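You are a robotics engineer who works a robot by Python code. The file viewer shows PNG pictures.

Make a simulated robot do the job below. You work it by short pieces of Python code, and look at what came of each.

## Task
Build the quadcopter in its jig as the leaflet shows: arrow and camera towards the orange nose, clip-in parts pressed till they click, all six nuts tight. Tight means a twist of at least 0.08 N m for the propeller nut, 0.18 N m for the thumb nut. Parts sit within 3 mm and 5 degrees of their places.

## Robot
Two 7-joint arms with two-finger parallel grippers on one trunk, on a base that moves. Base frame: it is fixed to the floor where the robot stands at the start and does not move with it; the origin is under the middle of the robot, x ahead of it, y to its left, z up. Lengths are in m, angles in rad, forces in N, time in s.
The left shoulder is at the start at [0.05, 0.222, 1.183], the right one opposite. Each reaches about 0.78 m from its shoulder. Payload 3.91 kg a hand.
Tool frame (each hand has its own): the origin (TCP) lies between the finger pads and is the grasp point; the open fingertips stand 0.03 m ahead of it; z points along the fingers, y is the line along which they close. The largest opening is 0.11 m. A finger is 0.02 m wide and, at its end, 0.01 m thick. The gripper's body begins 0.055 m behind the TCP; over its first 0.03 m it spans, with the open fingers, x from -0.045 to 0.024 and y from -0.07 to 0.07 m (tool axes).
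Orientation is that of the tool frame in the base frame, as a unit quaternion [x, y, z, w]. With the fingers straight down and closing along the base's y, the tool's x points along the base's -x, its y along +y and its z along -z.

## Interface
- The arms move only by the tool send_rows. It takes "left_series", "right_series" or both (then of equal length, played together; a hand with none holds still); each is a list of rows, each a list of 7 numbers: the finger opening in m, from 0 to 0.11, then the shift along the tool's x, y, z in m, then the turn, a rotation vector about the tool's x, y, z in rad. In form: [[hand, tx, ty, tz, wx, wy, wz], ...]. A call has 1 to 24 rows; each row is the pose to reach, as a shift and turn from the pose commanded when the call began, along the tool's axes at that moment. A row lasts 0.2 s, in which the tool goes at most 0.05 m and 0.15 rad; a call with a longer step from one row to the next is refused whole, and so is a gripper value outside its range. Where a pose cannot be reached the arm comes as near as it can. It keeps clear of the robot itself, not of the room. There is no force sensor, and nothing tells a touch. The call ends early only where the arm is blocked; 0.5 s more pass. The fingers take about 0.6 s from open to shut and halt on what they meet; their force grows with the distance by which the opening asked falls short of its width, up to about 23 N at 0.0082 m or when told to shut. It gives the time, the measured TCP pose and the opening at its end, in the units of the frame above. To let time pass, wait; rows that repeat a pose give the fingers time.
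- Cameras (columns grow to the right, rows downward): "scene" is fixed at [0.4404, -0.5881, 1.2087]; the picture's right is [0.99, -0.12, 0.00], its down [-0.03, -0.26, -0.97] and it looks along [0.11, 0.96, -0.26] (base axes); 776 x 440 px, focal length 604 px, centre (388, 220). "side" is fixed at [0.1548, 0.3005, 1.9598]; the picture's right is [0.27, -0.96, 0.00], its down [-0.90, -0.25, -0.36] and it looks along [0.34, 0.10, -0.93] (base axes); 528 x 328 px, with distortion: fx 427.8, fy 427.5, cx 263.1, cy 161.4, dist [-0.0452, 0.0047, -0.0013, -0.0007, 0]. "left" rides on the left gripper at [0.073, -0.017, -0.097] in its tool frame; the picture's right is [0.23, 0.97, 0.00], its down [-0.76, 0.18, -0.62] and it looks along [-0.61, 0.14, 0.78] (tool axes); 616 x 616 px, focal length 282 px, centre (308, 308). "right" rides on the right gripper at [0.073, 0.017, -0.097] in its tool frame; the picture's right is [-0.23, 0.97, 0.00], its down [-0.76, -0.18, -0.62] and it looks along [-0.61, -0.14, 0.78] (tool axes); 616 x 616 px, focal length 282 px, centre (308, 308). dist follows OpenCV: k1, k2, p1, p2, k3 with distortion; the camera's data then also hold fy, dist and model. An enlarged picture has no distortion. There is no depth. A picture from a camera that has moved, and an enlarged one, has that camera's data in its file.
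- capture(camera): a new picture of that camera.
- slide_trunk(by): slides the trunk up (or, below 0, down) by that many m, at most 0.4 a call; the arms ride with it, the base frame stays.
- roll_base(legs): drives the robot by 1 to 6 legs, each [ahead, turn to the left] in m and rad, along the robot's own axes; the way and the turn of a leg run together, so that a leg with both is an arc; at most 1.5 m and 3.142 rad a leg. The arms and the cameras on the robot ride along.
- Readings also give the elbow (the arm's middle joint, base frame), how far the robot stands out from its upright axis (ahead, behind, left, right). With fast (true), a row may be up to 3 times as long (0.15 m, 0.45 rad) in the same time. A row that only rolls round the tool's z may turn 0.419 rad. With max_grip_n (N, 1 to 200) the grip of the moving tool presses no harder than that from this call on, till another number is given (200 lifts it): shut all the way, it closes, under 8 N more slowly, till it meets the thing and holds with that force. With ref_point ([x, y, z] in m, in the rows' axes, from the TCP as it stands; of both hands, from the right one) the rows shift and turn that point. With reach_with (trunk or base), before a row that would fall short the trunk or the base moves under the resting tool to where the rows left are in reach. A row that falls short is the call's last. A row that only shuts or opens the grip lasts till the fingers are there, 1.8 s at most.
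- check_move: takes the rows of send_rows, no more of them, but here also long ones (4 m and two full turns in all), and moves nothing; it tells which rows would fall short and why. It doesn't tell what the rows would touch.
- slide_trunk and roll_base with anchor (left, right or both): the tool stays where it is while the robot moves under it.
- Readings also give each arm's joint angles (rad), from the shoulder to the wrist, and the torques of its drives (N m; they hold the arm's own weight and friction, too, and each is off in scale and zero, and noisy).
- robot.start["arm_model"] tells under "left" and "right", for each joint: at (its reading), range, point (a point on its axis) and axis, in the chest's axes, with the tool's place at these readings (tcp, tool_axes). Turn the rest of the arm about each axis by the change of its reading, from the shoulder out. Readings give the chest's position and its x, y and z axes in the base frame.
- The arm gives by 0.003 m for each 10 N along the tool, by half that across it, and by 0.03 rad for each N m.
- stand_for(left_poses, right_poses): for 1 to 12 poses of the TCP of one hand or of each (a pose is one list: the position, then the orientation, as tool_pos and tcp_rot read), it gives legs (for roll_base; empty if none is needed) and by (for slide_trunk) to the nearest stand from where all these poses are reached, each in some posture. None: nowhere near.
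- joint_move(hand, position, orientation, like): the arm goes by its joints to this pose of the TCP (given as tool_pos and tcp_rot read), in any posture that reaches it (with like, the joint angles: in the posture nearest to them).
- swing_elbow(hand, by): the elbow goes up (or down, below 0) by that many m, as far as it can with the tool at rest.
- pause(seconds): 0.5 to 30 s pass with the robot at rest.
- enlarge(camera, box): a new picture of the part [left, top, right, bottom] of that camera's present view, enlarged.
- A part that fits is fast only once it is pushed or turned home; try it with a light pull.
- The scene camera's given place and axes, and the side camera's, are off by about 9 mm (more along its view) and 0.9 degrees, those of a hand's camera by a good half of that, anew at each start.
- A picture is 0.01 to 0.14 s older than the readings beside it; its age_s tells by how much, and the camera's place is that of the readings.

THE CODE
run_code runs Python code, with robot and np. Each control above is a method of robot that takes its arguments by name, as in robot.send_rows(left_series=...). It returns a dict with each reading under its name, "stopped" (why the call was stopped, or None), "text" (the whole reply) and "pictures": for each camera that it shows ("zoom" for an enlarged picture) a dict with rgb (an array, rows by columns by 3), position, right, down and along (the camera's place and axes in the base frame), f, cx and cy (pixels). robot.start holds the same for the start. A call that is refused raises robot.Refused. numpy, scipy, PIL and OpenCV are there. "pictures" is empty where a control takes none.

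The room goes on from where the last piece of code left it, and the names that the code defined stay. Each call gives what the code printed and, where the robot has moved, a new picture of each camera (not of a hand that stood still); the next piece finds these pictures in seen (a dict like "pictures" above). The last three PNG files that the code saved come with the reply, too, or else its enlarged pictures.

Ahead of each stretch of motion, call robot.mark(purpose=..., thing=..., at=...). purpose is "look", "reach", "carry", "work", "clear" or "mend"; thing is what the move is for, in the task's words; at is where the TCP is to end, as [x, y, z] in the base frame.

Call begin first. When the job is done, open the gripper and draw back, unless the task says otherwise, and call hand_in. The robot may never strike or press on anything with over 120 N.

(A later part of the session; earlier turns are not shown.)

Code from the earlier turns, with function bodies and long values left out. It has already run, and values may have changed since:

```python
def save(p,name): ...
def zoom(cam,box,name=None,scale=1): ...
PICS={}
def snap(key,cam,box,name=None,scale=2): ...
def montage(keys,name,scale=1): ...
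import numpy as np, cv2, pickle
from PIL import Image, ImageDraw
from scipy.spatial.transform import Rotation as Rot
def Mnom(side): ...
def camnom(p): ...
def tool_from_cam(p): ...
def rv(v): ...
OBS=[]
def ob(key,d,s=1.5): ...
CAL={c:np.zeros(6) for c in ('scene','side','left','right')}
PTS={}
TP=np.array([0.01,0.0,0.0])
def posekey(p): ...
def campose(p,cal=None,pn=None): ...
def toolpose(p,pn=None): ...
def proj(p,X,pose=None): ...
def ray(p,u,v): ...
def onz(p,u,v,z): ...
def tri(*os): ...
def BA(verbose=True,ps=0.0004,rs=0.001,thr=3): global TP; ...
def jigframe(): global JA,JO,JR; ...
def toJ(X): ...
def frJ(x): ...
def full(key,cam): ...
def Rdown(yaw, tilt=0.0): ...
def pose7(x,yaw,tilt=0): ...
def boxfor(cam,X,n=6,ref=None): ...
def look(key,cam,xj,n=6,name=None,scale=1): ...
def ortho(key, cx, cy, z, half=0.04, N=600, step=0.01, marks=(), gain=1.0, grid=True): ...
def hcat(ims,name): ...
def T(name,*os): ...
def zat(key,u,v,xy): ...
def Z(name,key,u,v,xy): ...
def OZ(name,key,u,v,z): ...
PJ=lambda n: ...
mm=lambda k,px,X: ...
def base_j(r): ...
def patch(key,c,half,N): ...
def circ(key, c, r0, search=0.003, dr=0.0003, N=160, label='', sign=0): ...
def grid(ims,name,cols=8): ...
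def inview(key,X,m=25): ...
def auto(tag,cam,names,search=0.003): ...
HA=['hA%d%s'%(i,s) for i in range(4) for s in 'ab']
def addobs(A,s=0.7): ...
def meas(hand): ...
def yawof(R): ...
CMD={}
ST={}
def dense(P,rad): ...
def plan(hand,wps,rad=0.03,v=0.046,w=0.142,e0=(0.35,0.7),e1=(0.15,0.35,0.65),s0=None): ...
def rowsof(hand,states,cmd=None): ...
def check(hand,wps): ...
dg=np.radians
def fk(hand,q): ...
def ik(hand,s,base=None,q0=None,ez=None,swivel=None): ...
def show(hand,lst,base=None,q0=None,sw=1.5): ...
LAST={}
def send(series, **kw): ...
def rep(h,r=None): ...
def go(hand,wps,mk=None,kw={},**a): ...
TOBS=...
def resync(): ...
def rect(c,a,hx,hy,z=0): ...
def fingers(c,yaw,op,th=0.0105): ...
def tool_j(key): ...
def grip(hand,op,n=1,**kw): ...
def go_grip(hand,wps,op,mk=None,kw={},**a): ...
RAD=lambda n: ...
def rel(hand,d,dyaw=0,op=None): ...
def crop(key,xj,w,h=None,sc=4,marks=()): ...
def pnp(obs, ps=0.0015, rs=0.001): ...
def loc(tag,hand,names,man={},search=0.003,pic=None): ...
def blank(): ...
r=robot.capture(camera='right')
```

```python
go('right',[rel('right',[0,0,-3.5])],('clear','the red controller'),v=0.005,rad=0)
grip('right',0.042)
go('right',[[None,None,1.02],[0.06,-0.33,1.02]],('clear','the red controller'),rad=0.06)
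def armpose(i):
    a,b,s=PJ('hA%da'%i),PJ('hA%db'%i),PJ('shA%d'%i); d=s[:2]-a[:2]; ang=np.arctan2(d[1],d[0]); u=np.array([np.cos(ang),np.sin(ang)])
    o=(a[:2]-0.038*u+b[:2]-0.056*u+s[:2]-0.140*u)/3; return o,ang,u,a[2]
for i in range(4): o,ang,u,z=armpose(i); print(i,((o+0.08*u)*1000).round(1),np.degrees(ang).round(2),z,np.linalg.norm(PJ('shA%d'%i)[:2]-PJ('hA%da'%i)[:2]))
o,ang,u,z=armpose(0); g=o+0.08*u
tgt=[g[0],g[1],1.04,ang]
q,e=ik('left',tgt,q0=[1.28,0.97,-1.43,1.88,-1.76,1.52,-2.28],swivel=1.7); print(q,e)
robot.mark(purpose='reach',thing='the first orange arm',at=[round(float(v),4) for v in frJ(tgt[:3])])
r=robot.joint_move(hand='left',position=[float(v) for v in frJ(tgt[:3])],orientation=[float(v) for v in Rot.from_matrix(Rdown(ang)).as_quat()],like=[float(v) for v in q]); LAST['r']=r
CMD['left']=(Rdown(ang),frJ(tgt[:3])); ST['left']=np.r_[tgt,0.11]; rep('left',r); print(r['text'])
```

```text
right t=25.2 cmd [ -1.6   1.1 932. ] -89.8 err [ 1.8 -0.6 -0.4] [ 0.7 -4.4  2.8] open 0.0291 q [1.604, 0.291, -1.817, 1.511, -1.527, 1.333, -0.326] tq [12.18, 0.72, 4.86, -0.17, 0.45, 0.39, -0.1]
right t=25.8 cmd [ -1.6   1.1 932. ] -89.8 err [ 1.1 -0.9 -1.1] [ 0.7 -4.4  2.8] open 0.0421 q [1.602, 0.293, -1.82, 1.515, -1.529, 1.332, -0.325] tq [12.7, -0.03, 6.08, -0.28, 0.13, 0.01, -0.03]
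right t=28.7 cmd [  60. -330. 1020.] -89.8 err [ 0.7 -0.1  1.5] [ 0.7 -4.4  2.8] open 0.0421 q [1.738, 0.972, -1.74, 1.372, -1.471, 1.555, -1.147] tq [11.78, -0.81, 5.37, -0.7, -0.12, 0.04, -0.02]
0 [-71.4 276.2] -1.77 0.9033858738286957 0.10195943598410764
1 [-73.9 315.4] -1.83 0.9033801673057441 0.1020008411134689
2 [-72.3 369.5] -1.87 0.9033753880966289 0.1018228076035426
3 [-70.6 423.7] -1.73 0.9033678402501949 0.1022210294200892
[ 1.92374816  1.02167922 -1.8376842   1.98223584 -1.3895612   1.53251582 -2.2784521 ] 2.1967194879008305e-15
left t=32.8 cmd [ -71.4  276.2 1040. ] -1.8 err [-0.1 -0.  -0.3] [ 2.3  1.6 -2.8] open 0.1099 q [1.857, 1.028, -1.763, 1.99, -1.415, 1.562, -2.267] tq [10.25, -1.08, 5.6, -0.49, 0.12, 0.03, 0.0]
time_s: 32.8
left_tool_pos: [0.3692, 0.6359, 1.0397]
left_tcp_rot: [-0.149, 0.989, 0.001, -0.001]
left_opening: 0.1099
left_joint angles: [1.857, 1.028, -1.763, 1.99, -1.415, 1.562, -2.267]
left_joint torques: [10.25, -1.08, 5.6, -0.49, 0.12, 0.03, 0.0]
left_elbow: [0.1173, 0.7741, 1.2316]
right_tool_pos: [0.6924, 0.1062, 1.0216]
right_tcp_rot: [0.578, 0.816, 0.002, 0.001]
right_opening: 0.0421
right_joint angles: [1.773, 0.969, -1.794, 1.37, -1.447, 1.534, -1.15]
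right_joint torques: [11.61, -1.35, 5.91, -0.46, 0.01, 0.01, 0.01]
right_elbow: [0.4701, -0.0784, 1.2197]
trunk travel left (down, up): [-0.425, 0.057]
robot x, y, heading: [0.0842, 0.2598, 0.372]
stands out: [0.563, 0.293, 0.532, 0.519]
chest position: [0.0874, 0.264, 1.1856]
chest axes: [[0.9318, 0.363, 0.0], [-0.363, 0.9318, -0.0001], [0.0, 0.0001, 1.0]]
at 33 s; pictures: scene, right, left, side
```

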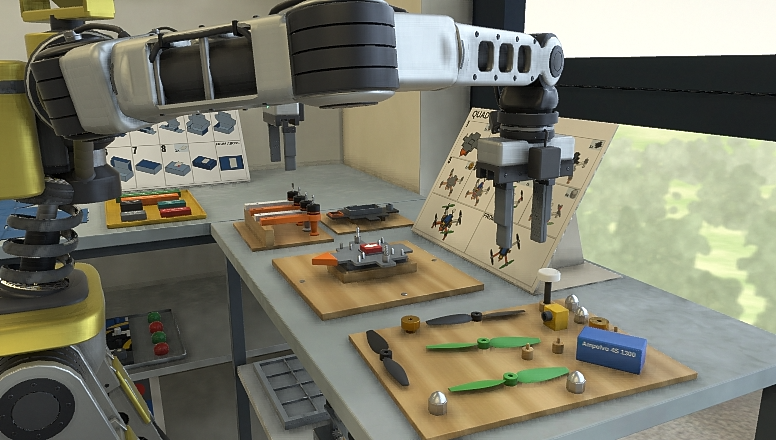

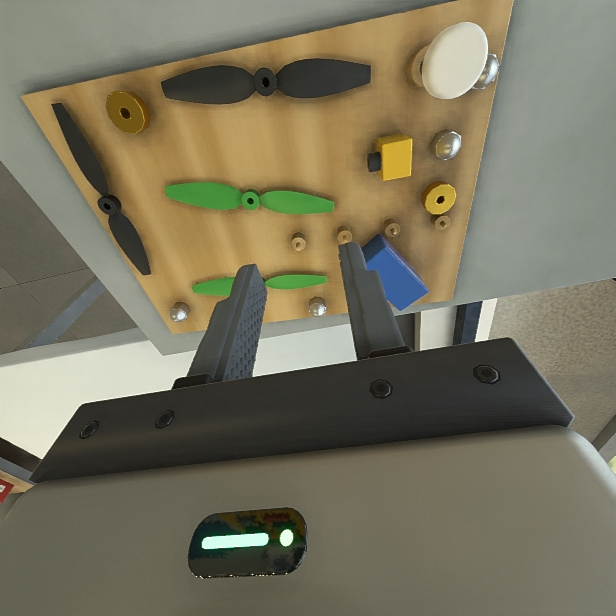

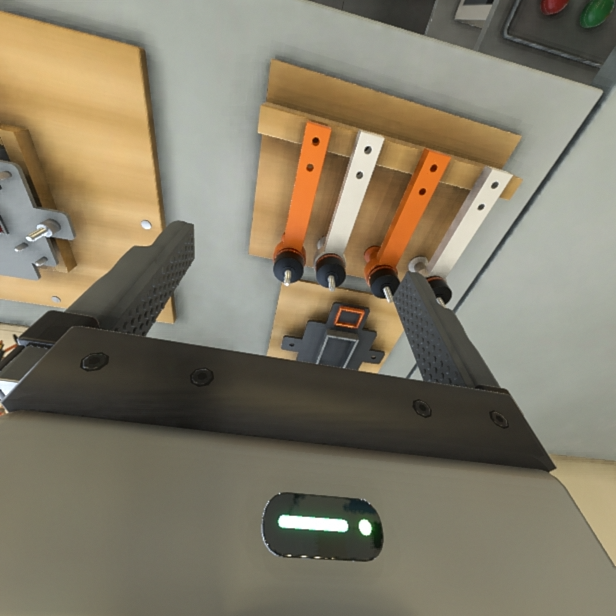

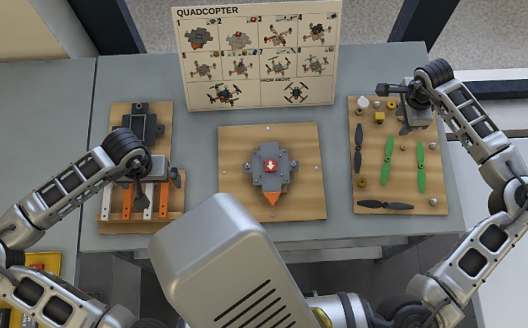

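```python
A6=auto('L10','left',HA+['scL','scF','tpL','tpR'])+auto('R10','right',['hubK2','hubG1','hubK1','T1','T2'])
grid([a[4] for a in A6],'a.png',9); addobs(A6,0.8)
BA(ps=0.0008,rs=0.001,thr=3.5)
print(tool_j('L10_0'),ST['left'])
look('C13','scene',[-0.05,0.276,0.97],6,'b.png',2)
```

```text
chi2 174.5 399 TP [ 0.0099  0.0009 -0.    ]
scene [ 8.6  0.2 -2.1 10.4 -9.1  2.3] [0.8 1.1 1.  0.7 0.8 0.6]
side [-6.4  2.1  8.5 -5.6 -5.4 -4.7] [2.2 2.9 1.3 2.6 1.9 0.9]
left [  2.6   0.3  -4.6 -12.    3.3  -8.5] [0.2 0.6 0.8 1.1 1.  0.8]
right [ 4.3 -2.1 -4.6 -7.5 -3.8  6. ] [0.2 0.6 0.8 0.9 0.9 0.8]
left (np.float64(0.1617), np.float64(0.5884), np.float64(1.2231)) [ 0.36 -0.29 -0.23 -0.51 -0.22  0.17]
left (np.float64(0.1763), np.float64(0.5955), np.float64(1.2235)) [ 1.04 -0.03 -0.53  0.54  0.01 -0.54]
left (np.float64(0.2055), np.float64(0.2756), np.float64(1.2236)) [-0.05  0.31 -1.26 -0.22 -0.19  1.08]
left (np.float64(0.3056), np.float64(0.5986), np.float64(1.1385)) [-1.05  0.81 -1.04  0.02  0.19 -0.26]
right (np.float64(0.3311), np.float64(0.0246), np.float64(1.2973)) [ 0.18 -0.76  0.02 -0.48  0.05 -0.92]
right (np.float64(0.3696), np.float64(0.397), np.float64(1.2978)) [ 0.71 -0.15  0.4  -0.14 -0.03 -0.42]
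right (np.float64(0.3868), np.float64(0.4043), np.float64(1.2966)) [-0.09  1.16  1.62  0.74 -0.09  1.15]
right (np.float64(0.522), np.float64(0.4755), np.float64(1.04)) [-1.28 -0.35  0.73 -0.24  0.85  0.17]
right (np.float64(0.6835), np.float64(0.1816), np.float64(1.1187)) [-0.2  -0.23 -0.24  0.07 -0.56  0.32]
right (np.float64(0.7411), np.float64(0.1759), np.float64(1.0172)) [ 0.09 -0.32  0.74 -0.02 -0.13 -0.47]
[('R0a', 'peg1', [1.9, 4.0]), ('R0a', 'arrow', [-3.7, 1.6]), ('C5', 'tool', [0.2, -4.3])]
pt sd [0.42 0.48 1.04]
(array([-0.07149491,  0.27718418,  1.04049384]), np.float64(-0.03328768819486699), array([ 0.00018651, -0.00029777,  0.00000003])) [-0.07141072  0.27615895  1.04       -0.03091372  0.11      ]
at 33 s; pictures: a.png, b.png
```

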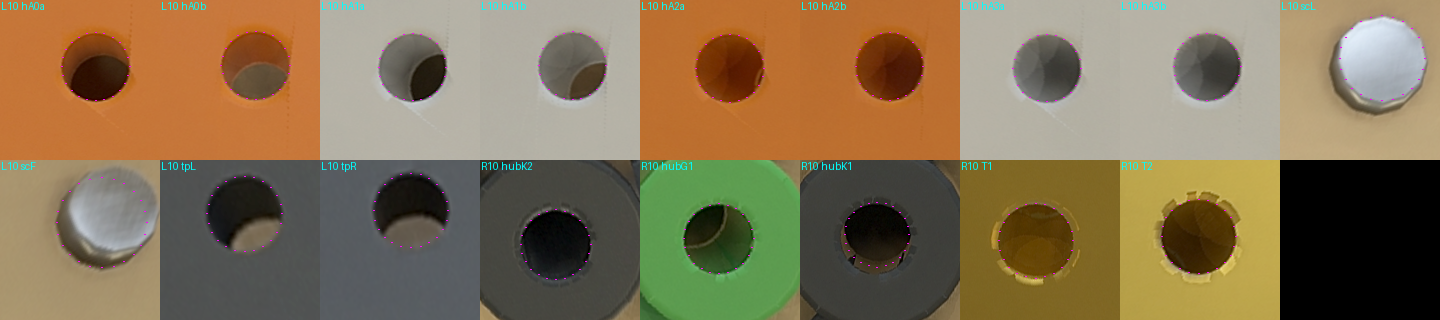

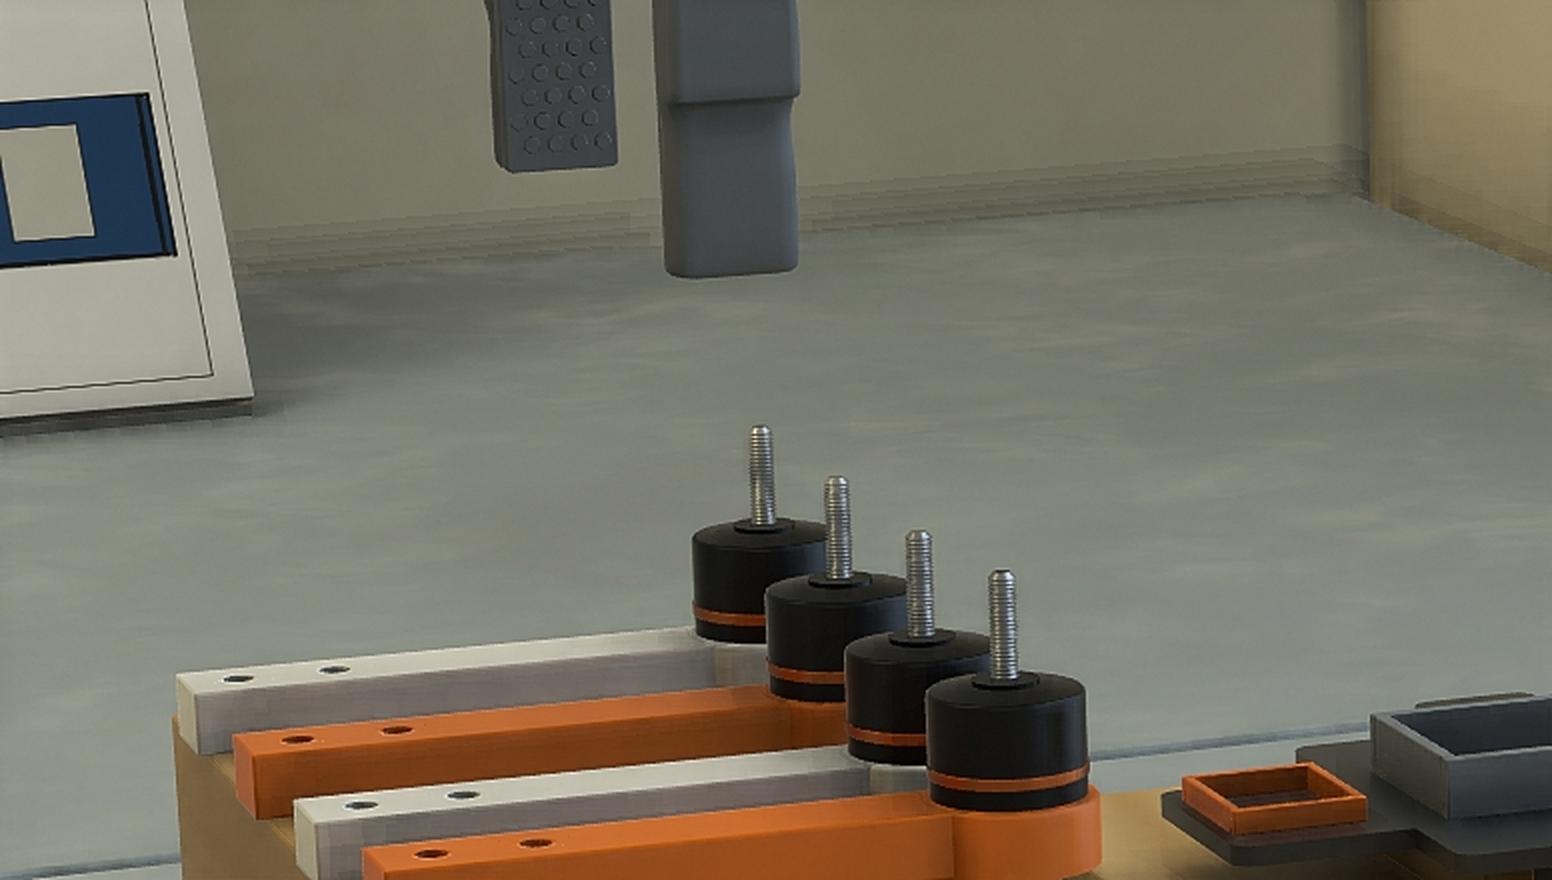

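```python
OBS[:]=[o for o in OBS if not((o[0].startswith('L10') and o[1]=='scF') or (o[0].startswith('R10') and o[1]=='hubK1'))]
TOBS+=[('C13','L10_0',1,.055,.03,509,172,2),('C13','L10_0',-1,.055,.03,619,166,2)]
ob('C13',dict(hA0a=(431,854),hA0b=(535,843),hA1a=(361,805),hA1b=(462,795),hA2a=(297,740),hA2b=(396,730),hA3a=(237,679),hA3b=(333,669.5),shA0=(1001,572),shA1=(917,532),shA2=(836,478),shA3=(760,427)))
BA(False,ps=0.0008,rs=0.001); print(TP,CAL['left'])
o,ang,u,z=armpose(0); g=o+0.08*u; t,y,w=tool_j('L10_0'); off=t-ST['left'][:3]; print(g,z,off,np.degrees(y-ST['left'][3]))
OFF={'left':off*0.7,'right':np.zeros(3)}
p=np.r_[g,z-0.010+0.03]-OFF['left']
go('left',[[p[0],p[1],0.965,ang+dg(0.1),0.028],[None,None,p[2]]],('reach','the first orange arm'),rad=0.01,v=0.025)
A=loc('L11','left',HA[:6],pic='a.png')
```

```text
[ 0.00986661  0.00091667 -0.0000102 ] [ 0.00241082  0.00033135 -0.00475826 -0.01168792  0.00423935 -0.00796076]
[-0.07135503  0.27592231] 0.9038240846475065 [-0.0000418   0.00086959  0.00024964] -0.15050206445345027
left t=34.6 cmd [-71.3 275.3 923.6] -1.7 err [ 0.4 -0.2  0.5] [ 2.7  3.6 -4.2] open 0.0282 q [1.635, 0.998, -1.895, 1.969, -1.644, 1.312, -2.241] tq [10.6, -0.35, 5.2, 0.44, 0.06, -0.02, 0.03]
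pnp [ 0.27  0.59 -0.65 -0.18 -0.1   0.07] res [0.3 0.4 0.2 0.1 0.2 0.1]
tool [-71.35 276.27 923.44] minus cmd [-0.03  0.96 -0.21] dyaw -0.19 tilt [2.9 4.9]
at 35 s; pictures: scene, left, side, a.png
```

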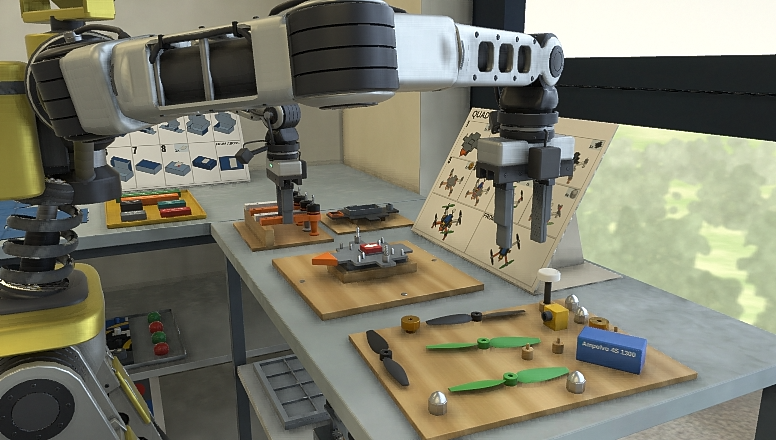

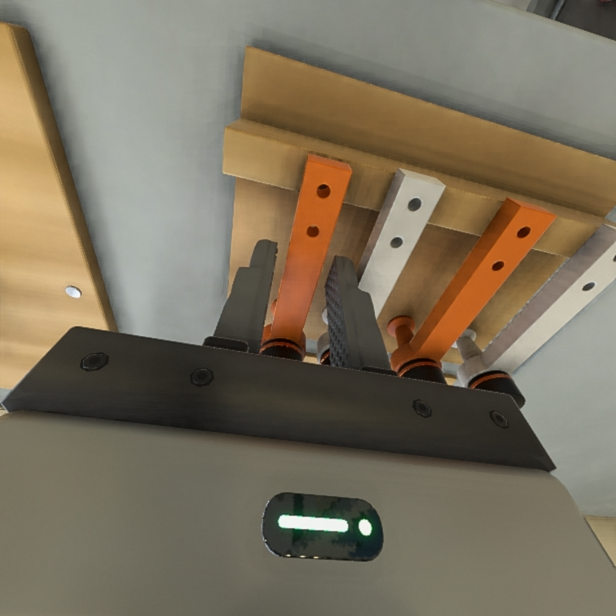

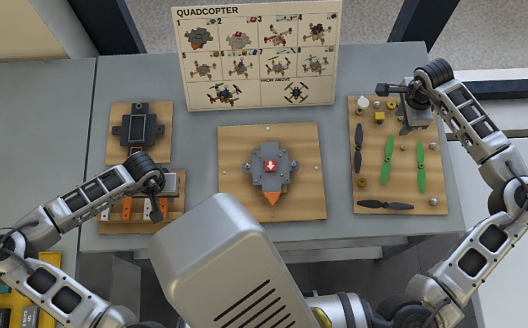

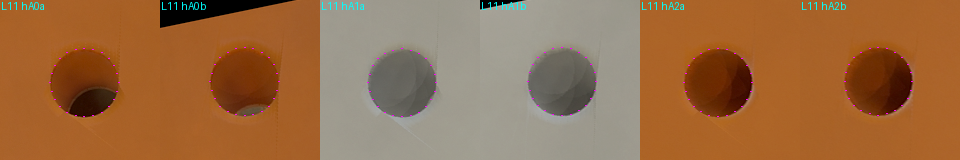

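```python
addobs(A,1.0)
def inhand(tag,hand,pts,r0=0.0028,search=0.002):
    # circles on a level face, given as guesses in the tool frame; returns them in the tool frame
    full('tmp',hand); R,t=toolpose(PICS['tmp']); out=[];ims=[]
    for i,x in enumerate(pts):
        k='%s_h%d'%(tag,i); X=t+R@np.array(x); snap(k,hand,boxfor(hand,X,6,'tmp'),None,1)
        c,rr,I=circ(k,toJ(X),r0,search); ims.append(I); out.append(R.T@(frJ(c)-t)); print('in hand',(out[-1]*1000).round(2),'jig',(c*1000).round(2),'r',round(rr*1000,2))
    return out,ims
R,t=toolpose(PICS['L11_0']); H=[R.T@(PTS[n]-t) for n in HA[:2]]; print(np.array(H)*1000)
grip('left',0.0)
H,ims=inhand('L12','left',H)
a=dg(135)
go('left',[[None,None,1.025],[0.08*np.cos(a),0.08*np.sin(a)-0.0005,1.025,a],[None,None,0.944]],('carry','the first orange arm'),rad=0.035)
H2,ims2=inhand('L13','left',H); grid(ims+ims2,'a.png')
look('C14','scene',[-0.04,0.04,0.91],6,'b.png',2)
```

```text
[[41.88051274 -0.48404863 19.82512449]
 [23.87825104 -0.4248278  19.73182641]]
left t=35.2 cmd [-71.3 275.3 923.6] -1.7 err [ 0.1 -0.1  0.6] [ 1.6 -2.3 -0.3] open 0.0172 q [1.634, 1.002, -1.894, 1.974, -1.648, 1.309, -2.232] tq [10.96, -0.29, 4.88, 0.78, 0.07, 0.02, -0.02]
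in hand [41.6   0.34 19.83] jig [-113.97  277.44  904.79] r 2.9
in hand [23.56  0.2  19.73] jig [-95.93 276.81 904.89] r 2.9
left t=40.2 cmd [-56.6  56.1 944. ] 135.0 err [-0.1  1.1 -0.2] [-1.1 -1.7 -1.4] open 0.0172 q [1.742, 0.293, -1.936, 1.738, -1.456, 1.236, 0.571] tq [13.24, -0.03, 5.71, -0.94, 0.1, 0.02, -0.09]
in hand [41.6   0.29 19.83] jig [-26.12  27.75 924.44] r 2.91
in hand [23.57  0.17 19.73] jig [-38.82  40.57 924.52] r 2.9
at 40 s; pictures: scene, left, side, a.png, b.png
```

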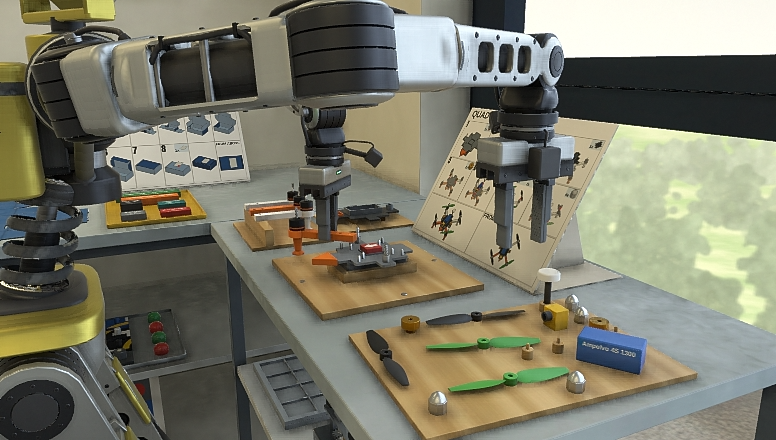

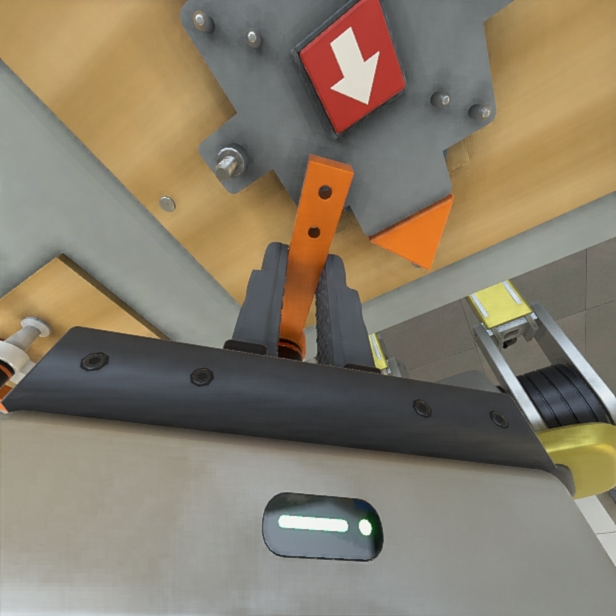

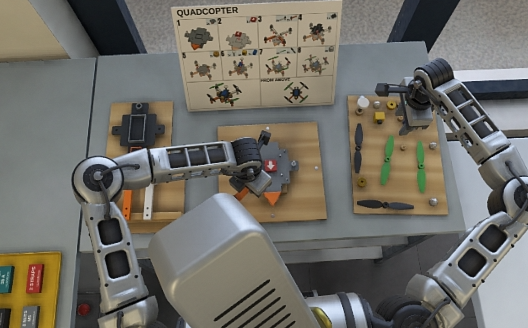

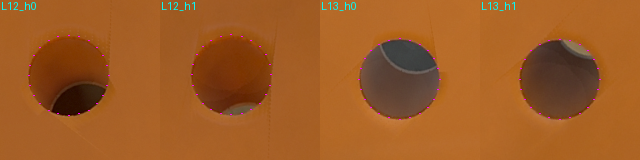

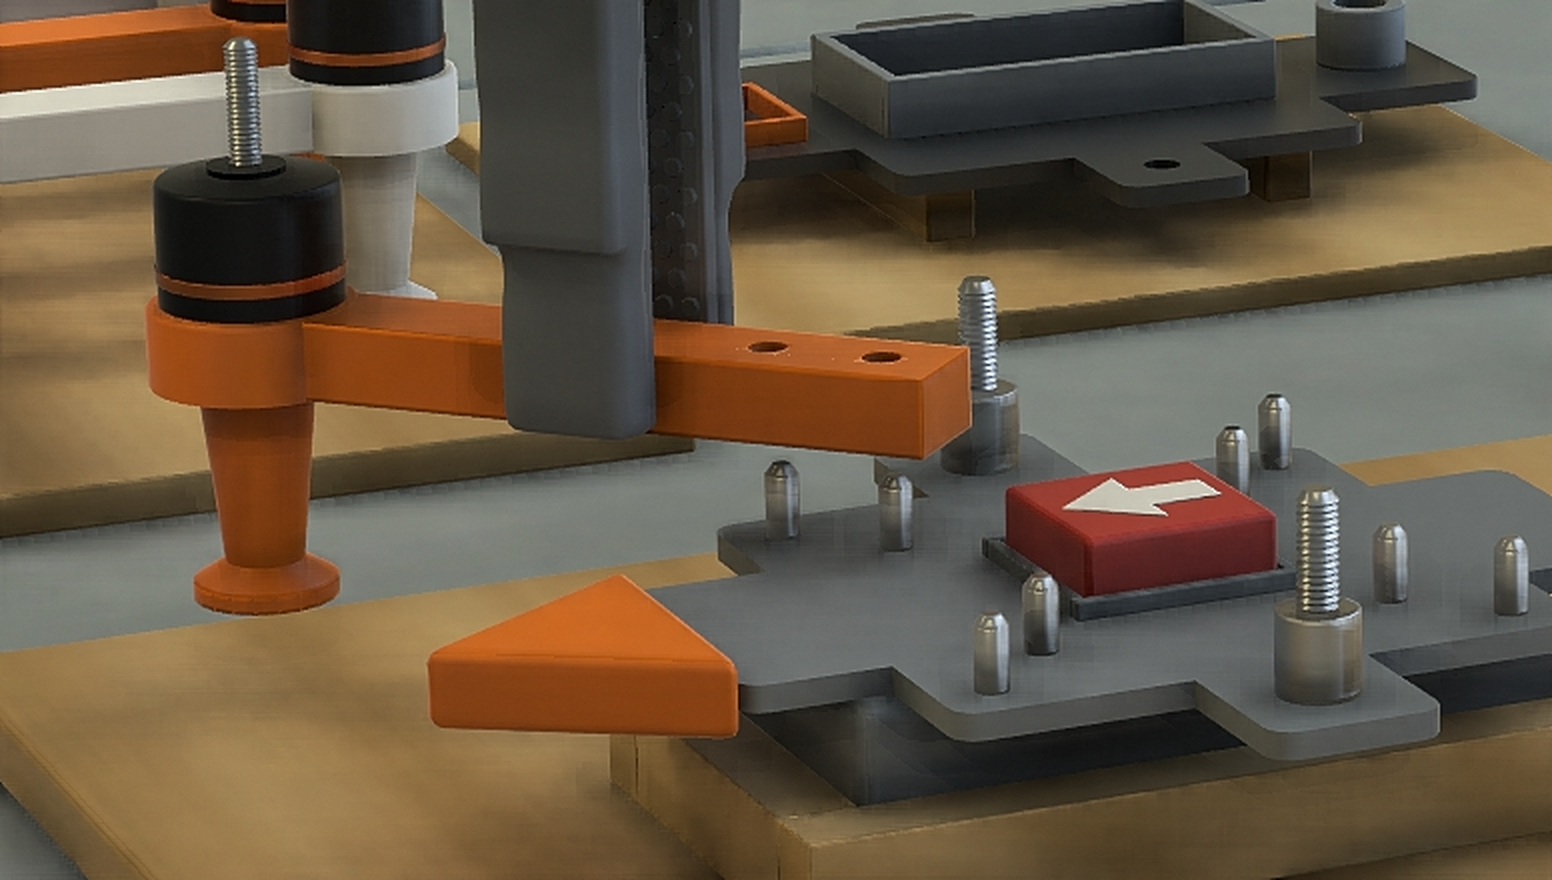

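```python
FRN={}
for nm,a in dict(FL=135,FR=225,RL=45,RR=-45).items():
    for s,rr in (('i',0.038),('o',0.056)): FRN['f'+nm+s]=np.array([rr*np.cos(dg(a)),rr*np.sin(dg(a)),PJ('pFLi')[2]])
FRN['fsL']=np.array([0,0.06,PJ('stL')[2]]);FRN['fsR']=np.array([0,-0.06,PJ('stL')[2]])
for n,x in FRN.items(): PTS[n]=frJ(x)
print({n:((PJ('p'+n[1:]) if n[1]!='s' else PJ('st'+n[2]))*1000-FRN[n]*1000).round(2).tolist() for n in FRN})
RAD=lambda n:0.0028 if n[:2]=='hA' else 0.0028 if n[:3]=='hub' else 0.0032 if n[0]=='T' else 0.0035 if n[:2]=='tp' else 0.0051 if n=='tsock' else 0.00445 if n[:2]=='sc' else 0.00185 if n[:2] in('st','fs') else 0.0015 if n[:2]=='sh' else 0.00088
def auto(tag,cam,names,search=0.003):
    out=[];keys=[]; full('tmp',cam)
    for n in names:
        k=next((k for k in keys if inview(k,PTS[n],70 if cam!='side' else 35)),None)
        if k is None:
            k='%s_%d'%(tag,len(keys)); snap(k,cam,boxfor(cam,PTS[n],6,'tmp'),None,1); keys.append(k)
        c,R,I=circ(k,toJ(PTS[n]),RAD(n),search,dr=min(0.0003,RAD(n)*0.12),label=tag+' '+n); out.append((k,n,proj(k,frJ(c)),R,I,c-toJ(PTS[n])))
    return out
A=loc('L13','left',['fRLi','fRLo','fFRi','fFRo','fsL'],search=0.002,pic='a.png')
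for a in A: print(a[1],round(a[3]*1000,2),(a[5][:2]*1000).round(2))
def align(key,H,targets):
    R,t=toolpose(PICS[key]); P=np.array([toJ(t+R@h) for h in H]); Q=np.array(targets); tj=toJ(t)
    a=P[-1]-P[0]; b=Q[-1]-Q[0]; dy=np.arctan2(a[0]*b[1]-a[1]*b[0],a[:2]@b[:2])
    d=Q.mean(0)-(tj+rv([0,0,dy])@(P.mean(0)-tj)); print('points',(P*1000).round(2).tolist(),'shift',(d*1000).round(2),'dyaw',round(np.degrees(dy),2)); return d*1000,np.degrees(dy)
d,dy=align('L13_0',H2,[FRN['fFLi'],FRN['fFLo']])
T('ha',('L13_h0',*proj('L13_h0',toolpose(PICS['L13_0'])[1]+toolpose(PICS['L13_0'])[0]@H2[0])),('C14',881,357))
T('hb',('L13_h1',*proj('L13_h1',toolpose(PICS['L13_0'])[1]+toolpose(PICS['L13_0'])[0]@H2[1])),('C14',768,347))
print(proj('C14',PTS['fFLi']),proj('C14',PTS['fFLo']))
```

```text
{'fFLi': [0.35, -0.18, 0.0], 'fFLo': [0.35, -0.25, -0.03], 'fFRi': [0.43, -0.12, -0.17], 'fFRo': [0.51, 0.08, -0.18], 'fRLi': [0.27, -0.25, -0.03], 'fRLo': [0.27, -0.38, -0.07], 'fRRi': [0.25, -0.11, -0.11], 'fRRo': [0.26, -0.09, -0.14], 'fsL': [0.45, -0.2, 0.0], 'fsR': [0.4, -0.13, -0.08]}
pnp [-2.15  0.46 -0.9   0.56 -0.36 -0.82] res [2.2 7.4 0.3 0.4 3.1]
tool [-57.3   58.45 943.34] minus cmd [-0.73  2.38 -0.66] dyaw 0.06 tilt [ 0.9 -1.7]
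fRLi 0.9 [ 2.11 -1.04]
fRLo 0.96 [ 1.81 -1.24]
fFRi 0.94 [ 1.73 -1.42]
fFRo 0.93 [ 1.65 -1.52]
fsL 1.98 [ 1.89 -0.56]
points [[-28.02, 28.87, 923.54], [-40.7, 41.7, 923.62]] shift [  1.    -2.18 -16.84] dyaw 0.32
ha [-27.8  28.8 923.9] [0.1, 0.1]
hb [-40.4  41.6 923.8] [0.2, 0.2]
[893.73674743 473.41259058] [779.85664548 461.94570247]
at 40 s; pictures: a.png
```

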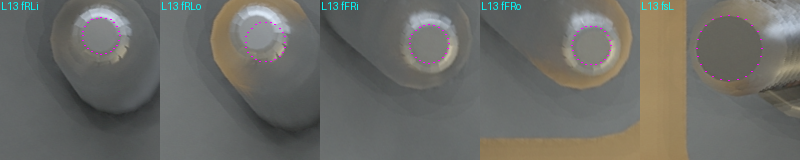

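```python
go('left',[rel('left',[1.0,-2.1,-3],0.3),rel('left',[1.0,-2.1,-21.5],0.3)],('work','the first orange arm'),rad=0.001,v=0.004,e0=(0.7,),e1=(0.5,))
look('C15','scene',[-0.04,0.04,0.91],6,'b.png',2)
```

```text
left t=41.8 cmd [-55.6  54.  922.5] 135.3 err [0.2 0.5 3.6] [ 3.4 -2.1  1.6] open 0.0172 q [1.707, 0.272, -1.953, 1.712, -1.48, 1.216, 0.579] tq [10.21, -0.76, 3.87, -1.29, -0.47, -0.78, -0.05]
at 42 s; pictures: scene, left, side, b.png
```

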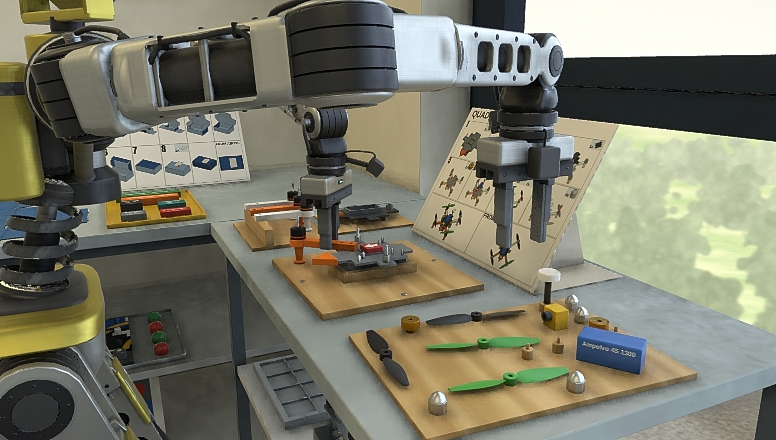

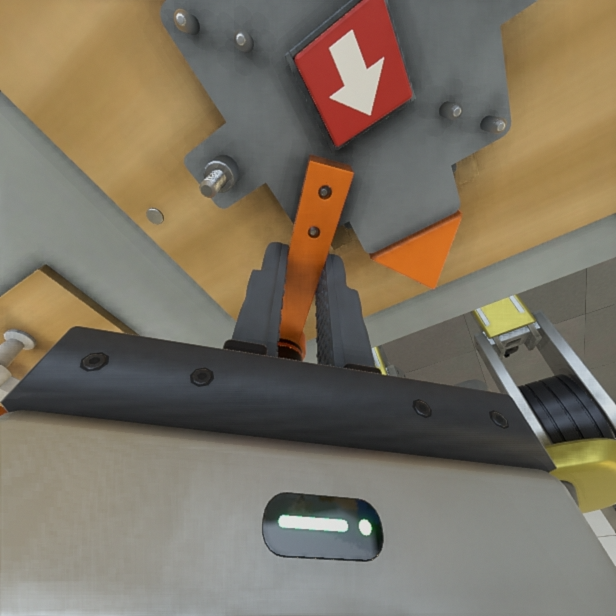

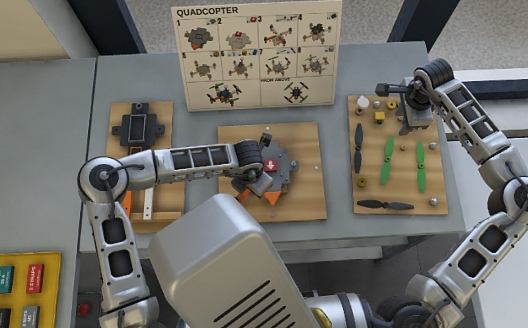

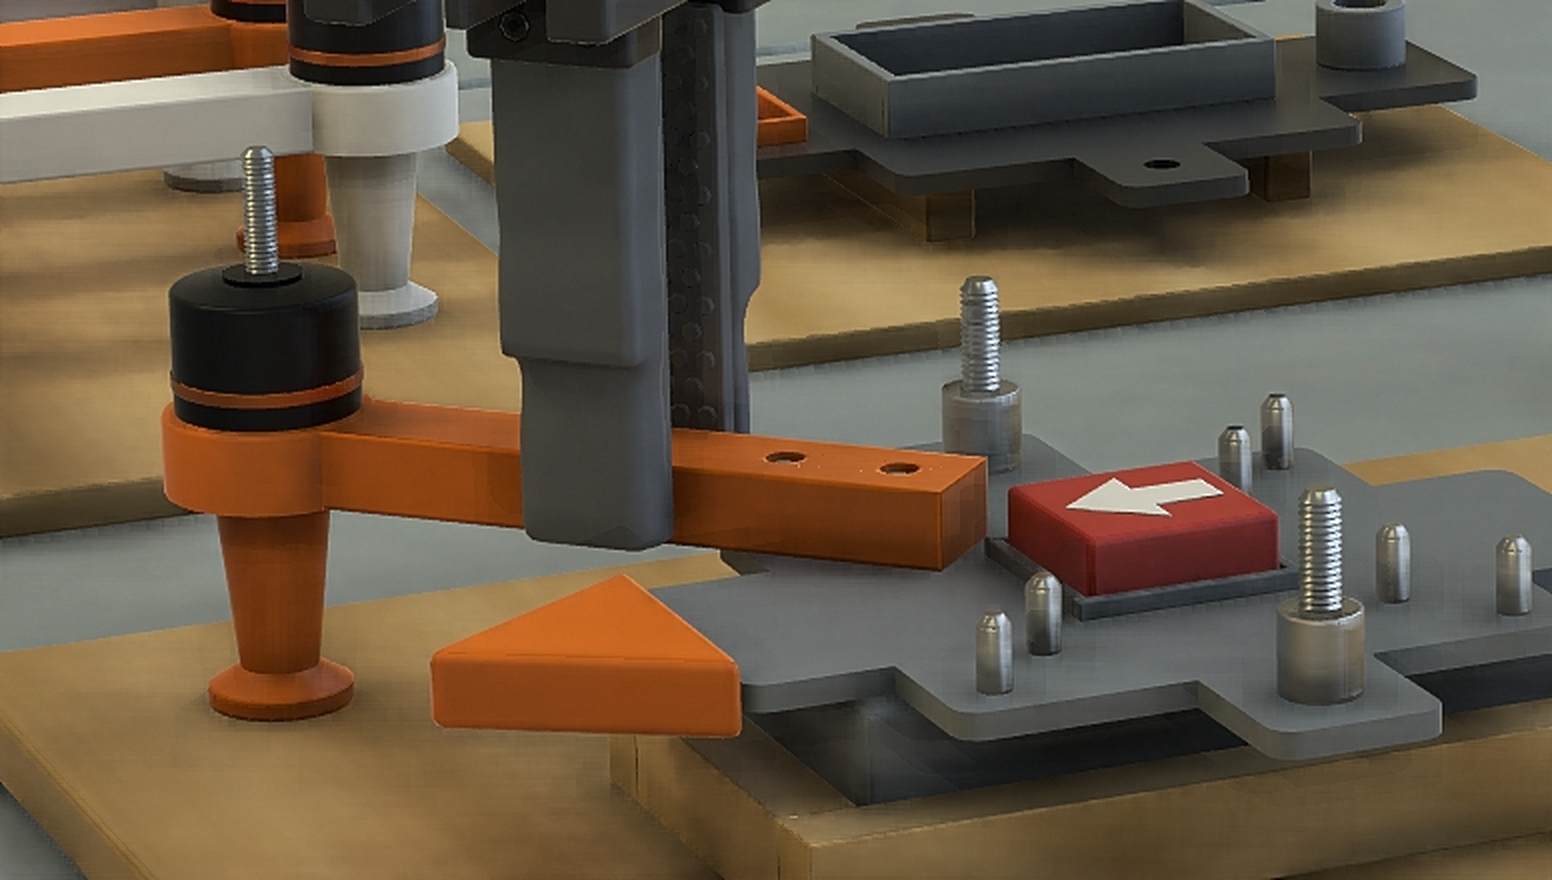

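```python
go('left',[rel('left',[0,0,-4])],('work','the first orange arm'),rad=0,v=0.004,e0=(),e1=())
look('C16','scene',[-0.04,0.04,0.91],6)
go('left',[rel('left',[0,0,12])],('work','the first orange arm'),rad=0,v=0.005,e0=(),e1=(0.5,))
look('C17','scene',[-0.04,0.04,0.91],6)
def vcat(ims,name):
    W=max(i.width for i in ims); H=sum(i.height for i in ims); o=Image.new('RGB',(W,H)); y=0
    for i in ims: o.paste(i,(0,y)); y+=i.height
    o.save(name)
vcat([crop(k,[-0.05,0.04,0.895],560,130,2) for k in('C15','C16','C17')],'a.png')
```

```text
left t=42.3 cmd [-55.6  54.  918.5] 135.3 err [0.2 0.5 7.6] [ 3.4 -2.1  1.6] open 0.0172 q [1.707, 0.272, -1.951, 1.709, -1.48, 1.216, 0.579] tq [8.43, -1.24, 2.51, -1.64, -0.62, -1.18, -0.05]
left t=43.4 cmd [-55.6  54.  930.5] 135.3 err [ 0.   1.1 -1.3] [ 1.7 -1.1  1.6] open 0.0172 q [1.714, 0.278, -1.948, 1.721, -1.482, 1.218, 0.585] tq [13.69, 0.29, 6.19, -0.19, 0.18, -0.22, -0.06]
at 43 s; pictures: scene, side, a.png
```

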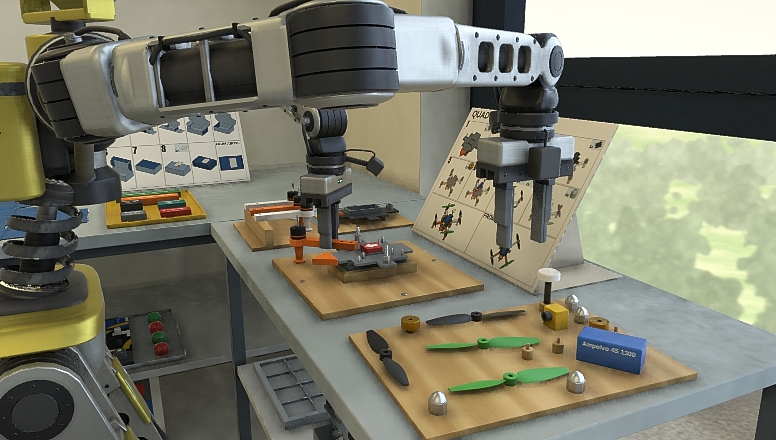

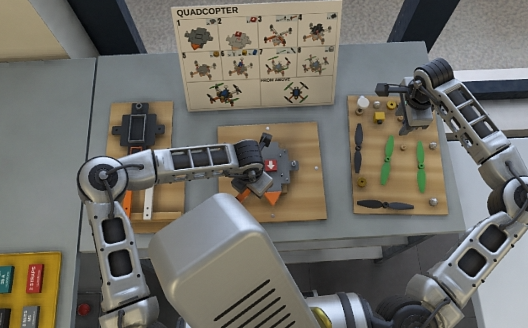

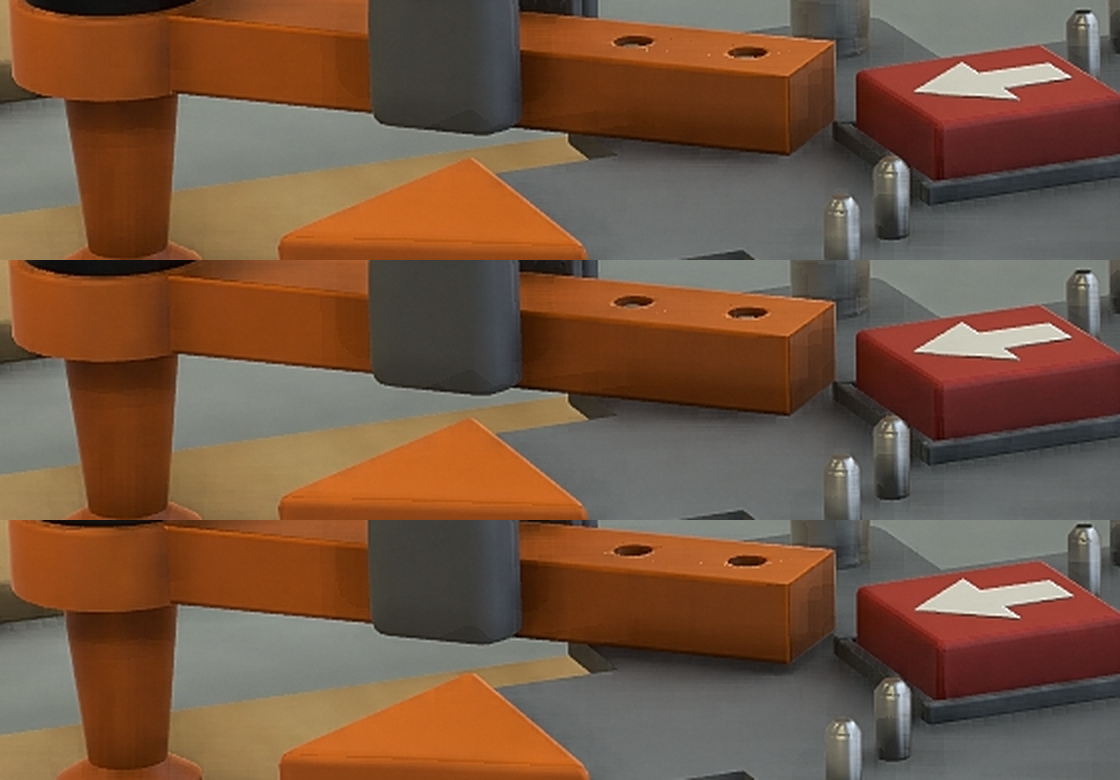

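```python
def track(k1,k2,xj,w=14):
    a=np.asarray(PICS[k1]['rgb']).astype(np.float32); b=np.asarray(PICS[k2]['rgb']).astype(np.float32)
    u,v=(proj(k1,frJ(xj))/PICS[k1]['scale']).round().astype(int); u2,v2=(proj(k2,frJ(xj))/PICS[k2]['scale']).round().astype(int); S=24
    t=cv2.resize(a[v-w:v+w,u-w:u+w],None,fx=4,fy=4,interpolation=cv2.INTER_CUBIC); s=cv2.resize(b[max(v2-w-S,0):v2+w+S,max(u2-w-S,0):u2+w+S],None,fx=4,fy=4,interpolation=cv2.INTER_CUBIC)
    m=cv2.matchTemplate(s,t,cv2.TM_CCOEFF_NORMED); j=np.unravel_index(m.argmax(),m.shape); R,c=campose(PICS[k1]); mmpx=((frJ(xj)-c)@R[:,2])/PICS[k1]['f']*1000
    return round((j[1]/4-min(S,u2-w))*mmpx,2),round(-(j[0]/4-min(S,v2-w))*mmpx/0.95,2),round(float(m.max()),2)
for n,x in dict(holeA=[-.027,.027,.9075],holeB=[-.04,.04,.9075],shaft=[-.099,.099,.947],studL=[0,.06,.9245],studR=[0,-.06,.9245],pFRo=[-.04,-.04,.9065],pRLo=[.04,.04,.9065],pRRo=[.04,-.04,.9065],nose=[-.1,0,.9],noseL=[-.069,.023,.9]).items():
    try: print(n,track('C16','C17',x))
    except Exception as e: print(n,'-')
vcat([crop(k,[-0.033,0.03,0.9],240,70,5) for k in('C16','C17')],'a.png')
snap('L14','left',[270,140,373,243],'b.png',1)
```

```text
holeA (np.float64(-0.07), np.float64(1.75), 0.97)
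holeB (np.float64(-0.07), np.float64(1.69), 0.96)
shaft (np.float64(-0.3), np.float64(1.48), 0.82)
studL (np.float64(0.22), np.float64(1.42), 0.86)
studR (np.float64(0.34), np.float64(-1.0), 0.92)
pFRo (np.float64(0.2), np.float64(-0.5), 0.97)
pRLo (np.float64(-6.16), np.float64(-4.19), 0.93)
pRRo (np.float64(0.21), np.float64(-0.44), 0.96)
nose (np.float64(-0.28), np.float64(0.29), 0.99)
noseL (np.float64(0.0), np.float64(1.57), 0.92)
at 43 s; pictures: a.png, b.png
```

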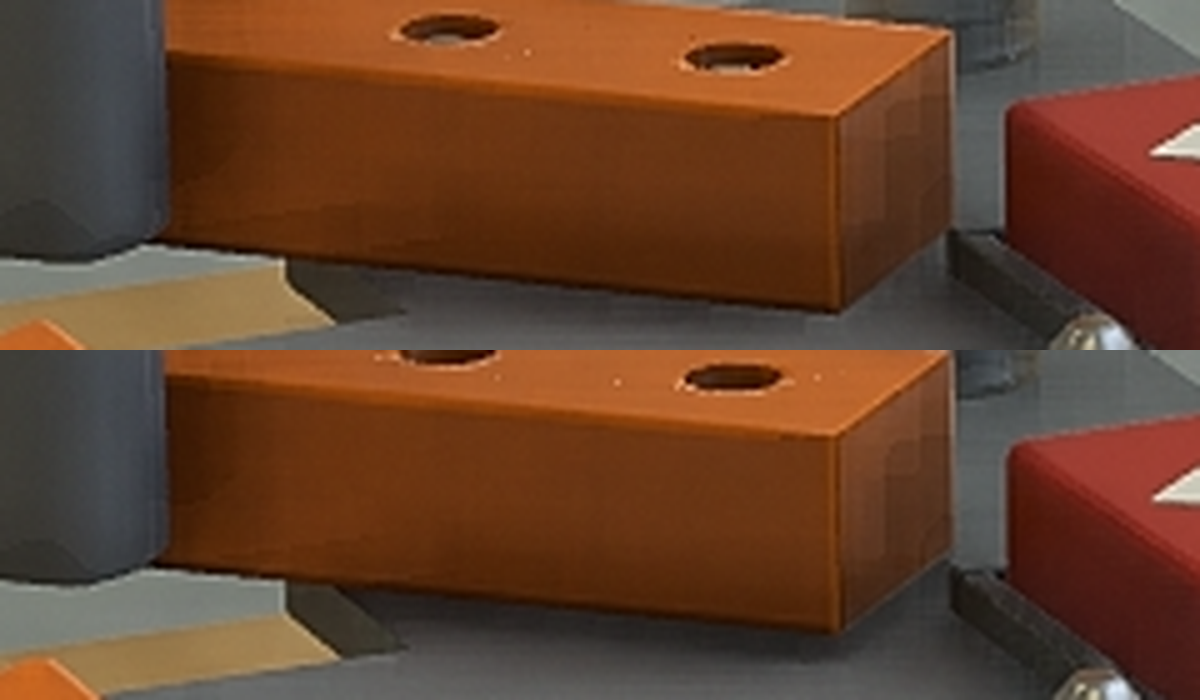

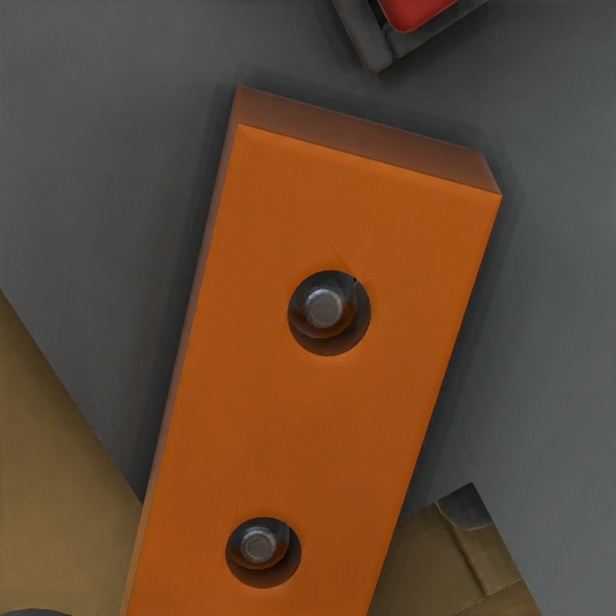

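```python
go('left',[rel('left',[0,0,-6])],('work','the first orange arm'),rad=0,v=0.005,e0=(),e1=(0.5,))
robot.mark(purpose='clear',thing='the first orange arm',at=[round(float(v),4) for v in frJ(ST['left'][:3])])
grip('left',0.028)
o,ang,u,z=armpose(1); g=o+0.08*u
go('left',[[None,None,1.0],[g[0],g[1]-0.0005,1.0,ang+np.pi],[None,None,0.945]],('reach','the first white arm'),rad=0.035)
look('C18','scene',[-0.04,0.04,0.91],6)
for n,x in dict(holeA=[-.027,.027,.9075],holeB=[-.04,.04,.9075],shaft=[-.099,.099,.947],studL=[0,.06,.9245],studR=[0,-.06,.9245],nose=[-.1,0,.9]).items(): print(n,track('C16','C18',x))
A=loc('L15','left',HA[2:],pic='a.png')
```

```text
left t=43.9 cmd [-55.6  54.  924.5] 135.3 err [-0.9  0.6  2.6] [ 0.6 -2.8  4. ] open 0.0172 q [1.707, 0.276, -1.951, 1.717, -1.485, 1.215, 0.585] tq [10.54, -0.63, 3.94, -0.71, -0.11, -0.39, -0.07]
left t=44.6 cmd [-55.6  54.  924.5] 135.3 err [-0.   0.2 -0. ] [ 1.7 -1.1  4. ] open 0.028 q [1.703, 0.274, -1.955, 1.716, -1.491, 1.211, 0.585] tq [13.22, 0.95, 5.38, -0.09, 0.0, -0.11, 0.01]
left t=47.0 cmd [-73.9 314.7 945. ] 178.1 err [-2.4  1.1 -1.4] [ 3.6 -2.7  0.9] open 0.028 q [1.871, 1.089, -2.105, 1.979, -1.552, 1.274, 0.78] tq [10.38, -2.01, 5.34, -0.07, 0.0, -0.11, 0.03]
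holeA (np.float64(0.0), np.float64(0.08), 0.97)
holeB (np.float64(-0.07), np.float64(0.08), 0.94)
shaft (np.float64(0.0), np.float64(-0.0), 0.86)
studL (np.float64(-0.07), np.float64(-0.0), 0.81)
studR (np.float64(0.07), np.float64(-0.0), 0.96)
nose (np.float64(0.07), np.float64(0.07), 0.99)
pnp [-0.5   0.57  0.2   0.05 -0.01 -0.03] res [0.1 0.1 0.1 0.1 0.1 0.1]
tool [-75.26 317.1  945.34] minus cmd [-1.41  2.44  0.34] dyaw 0.16 tilt [ 2.5 -1.7]
at 47 s; pictures: scene, left, side, a.png
```

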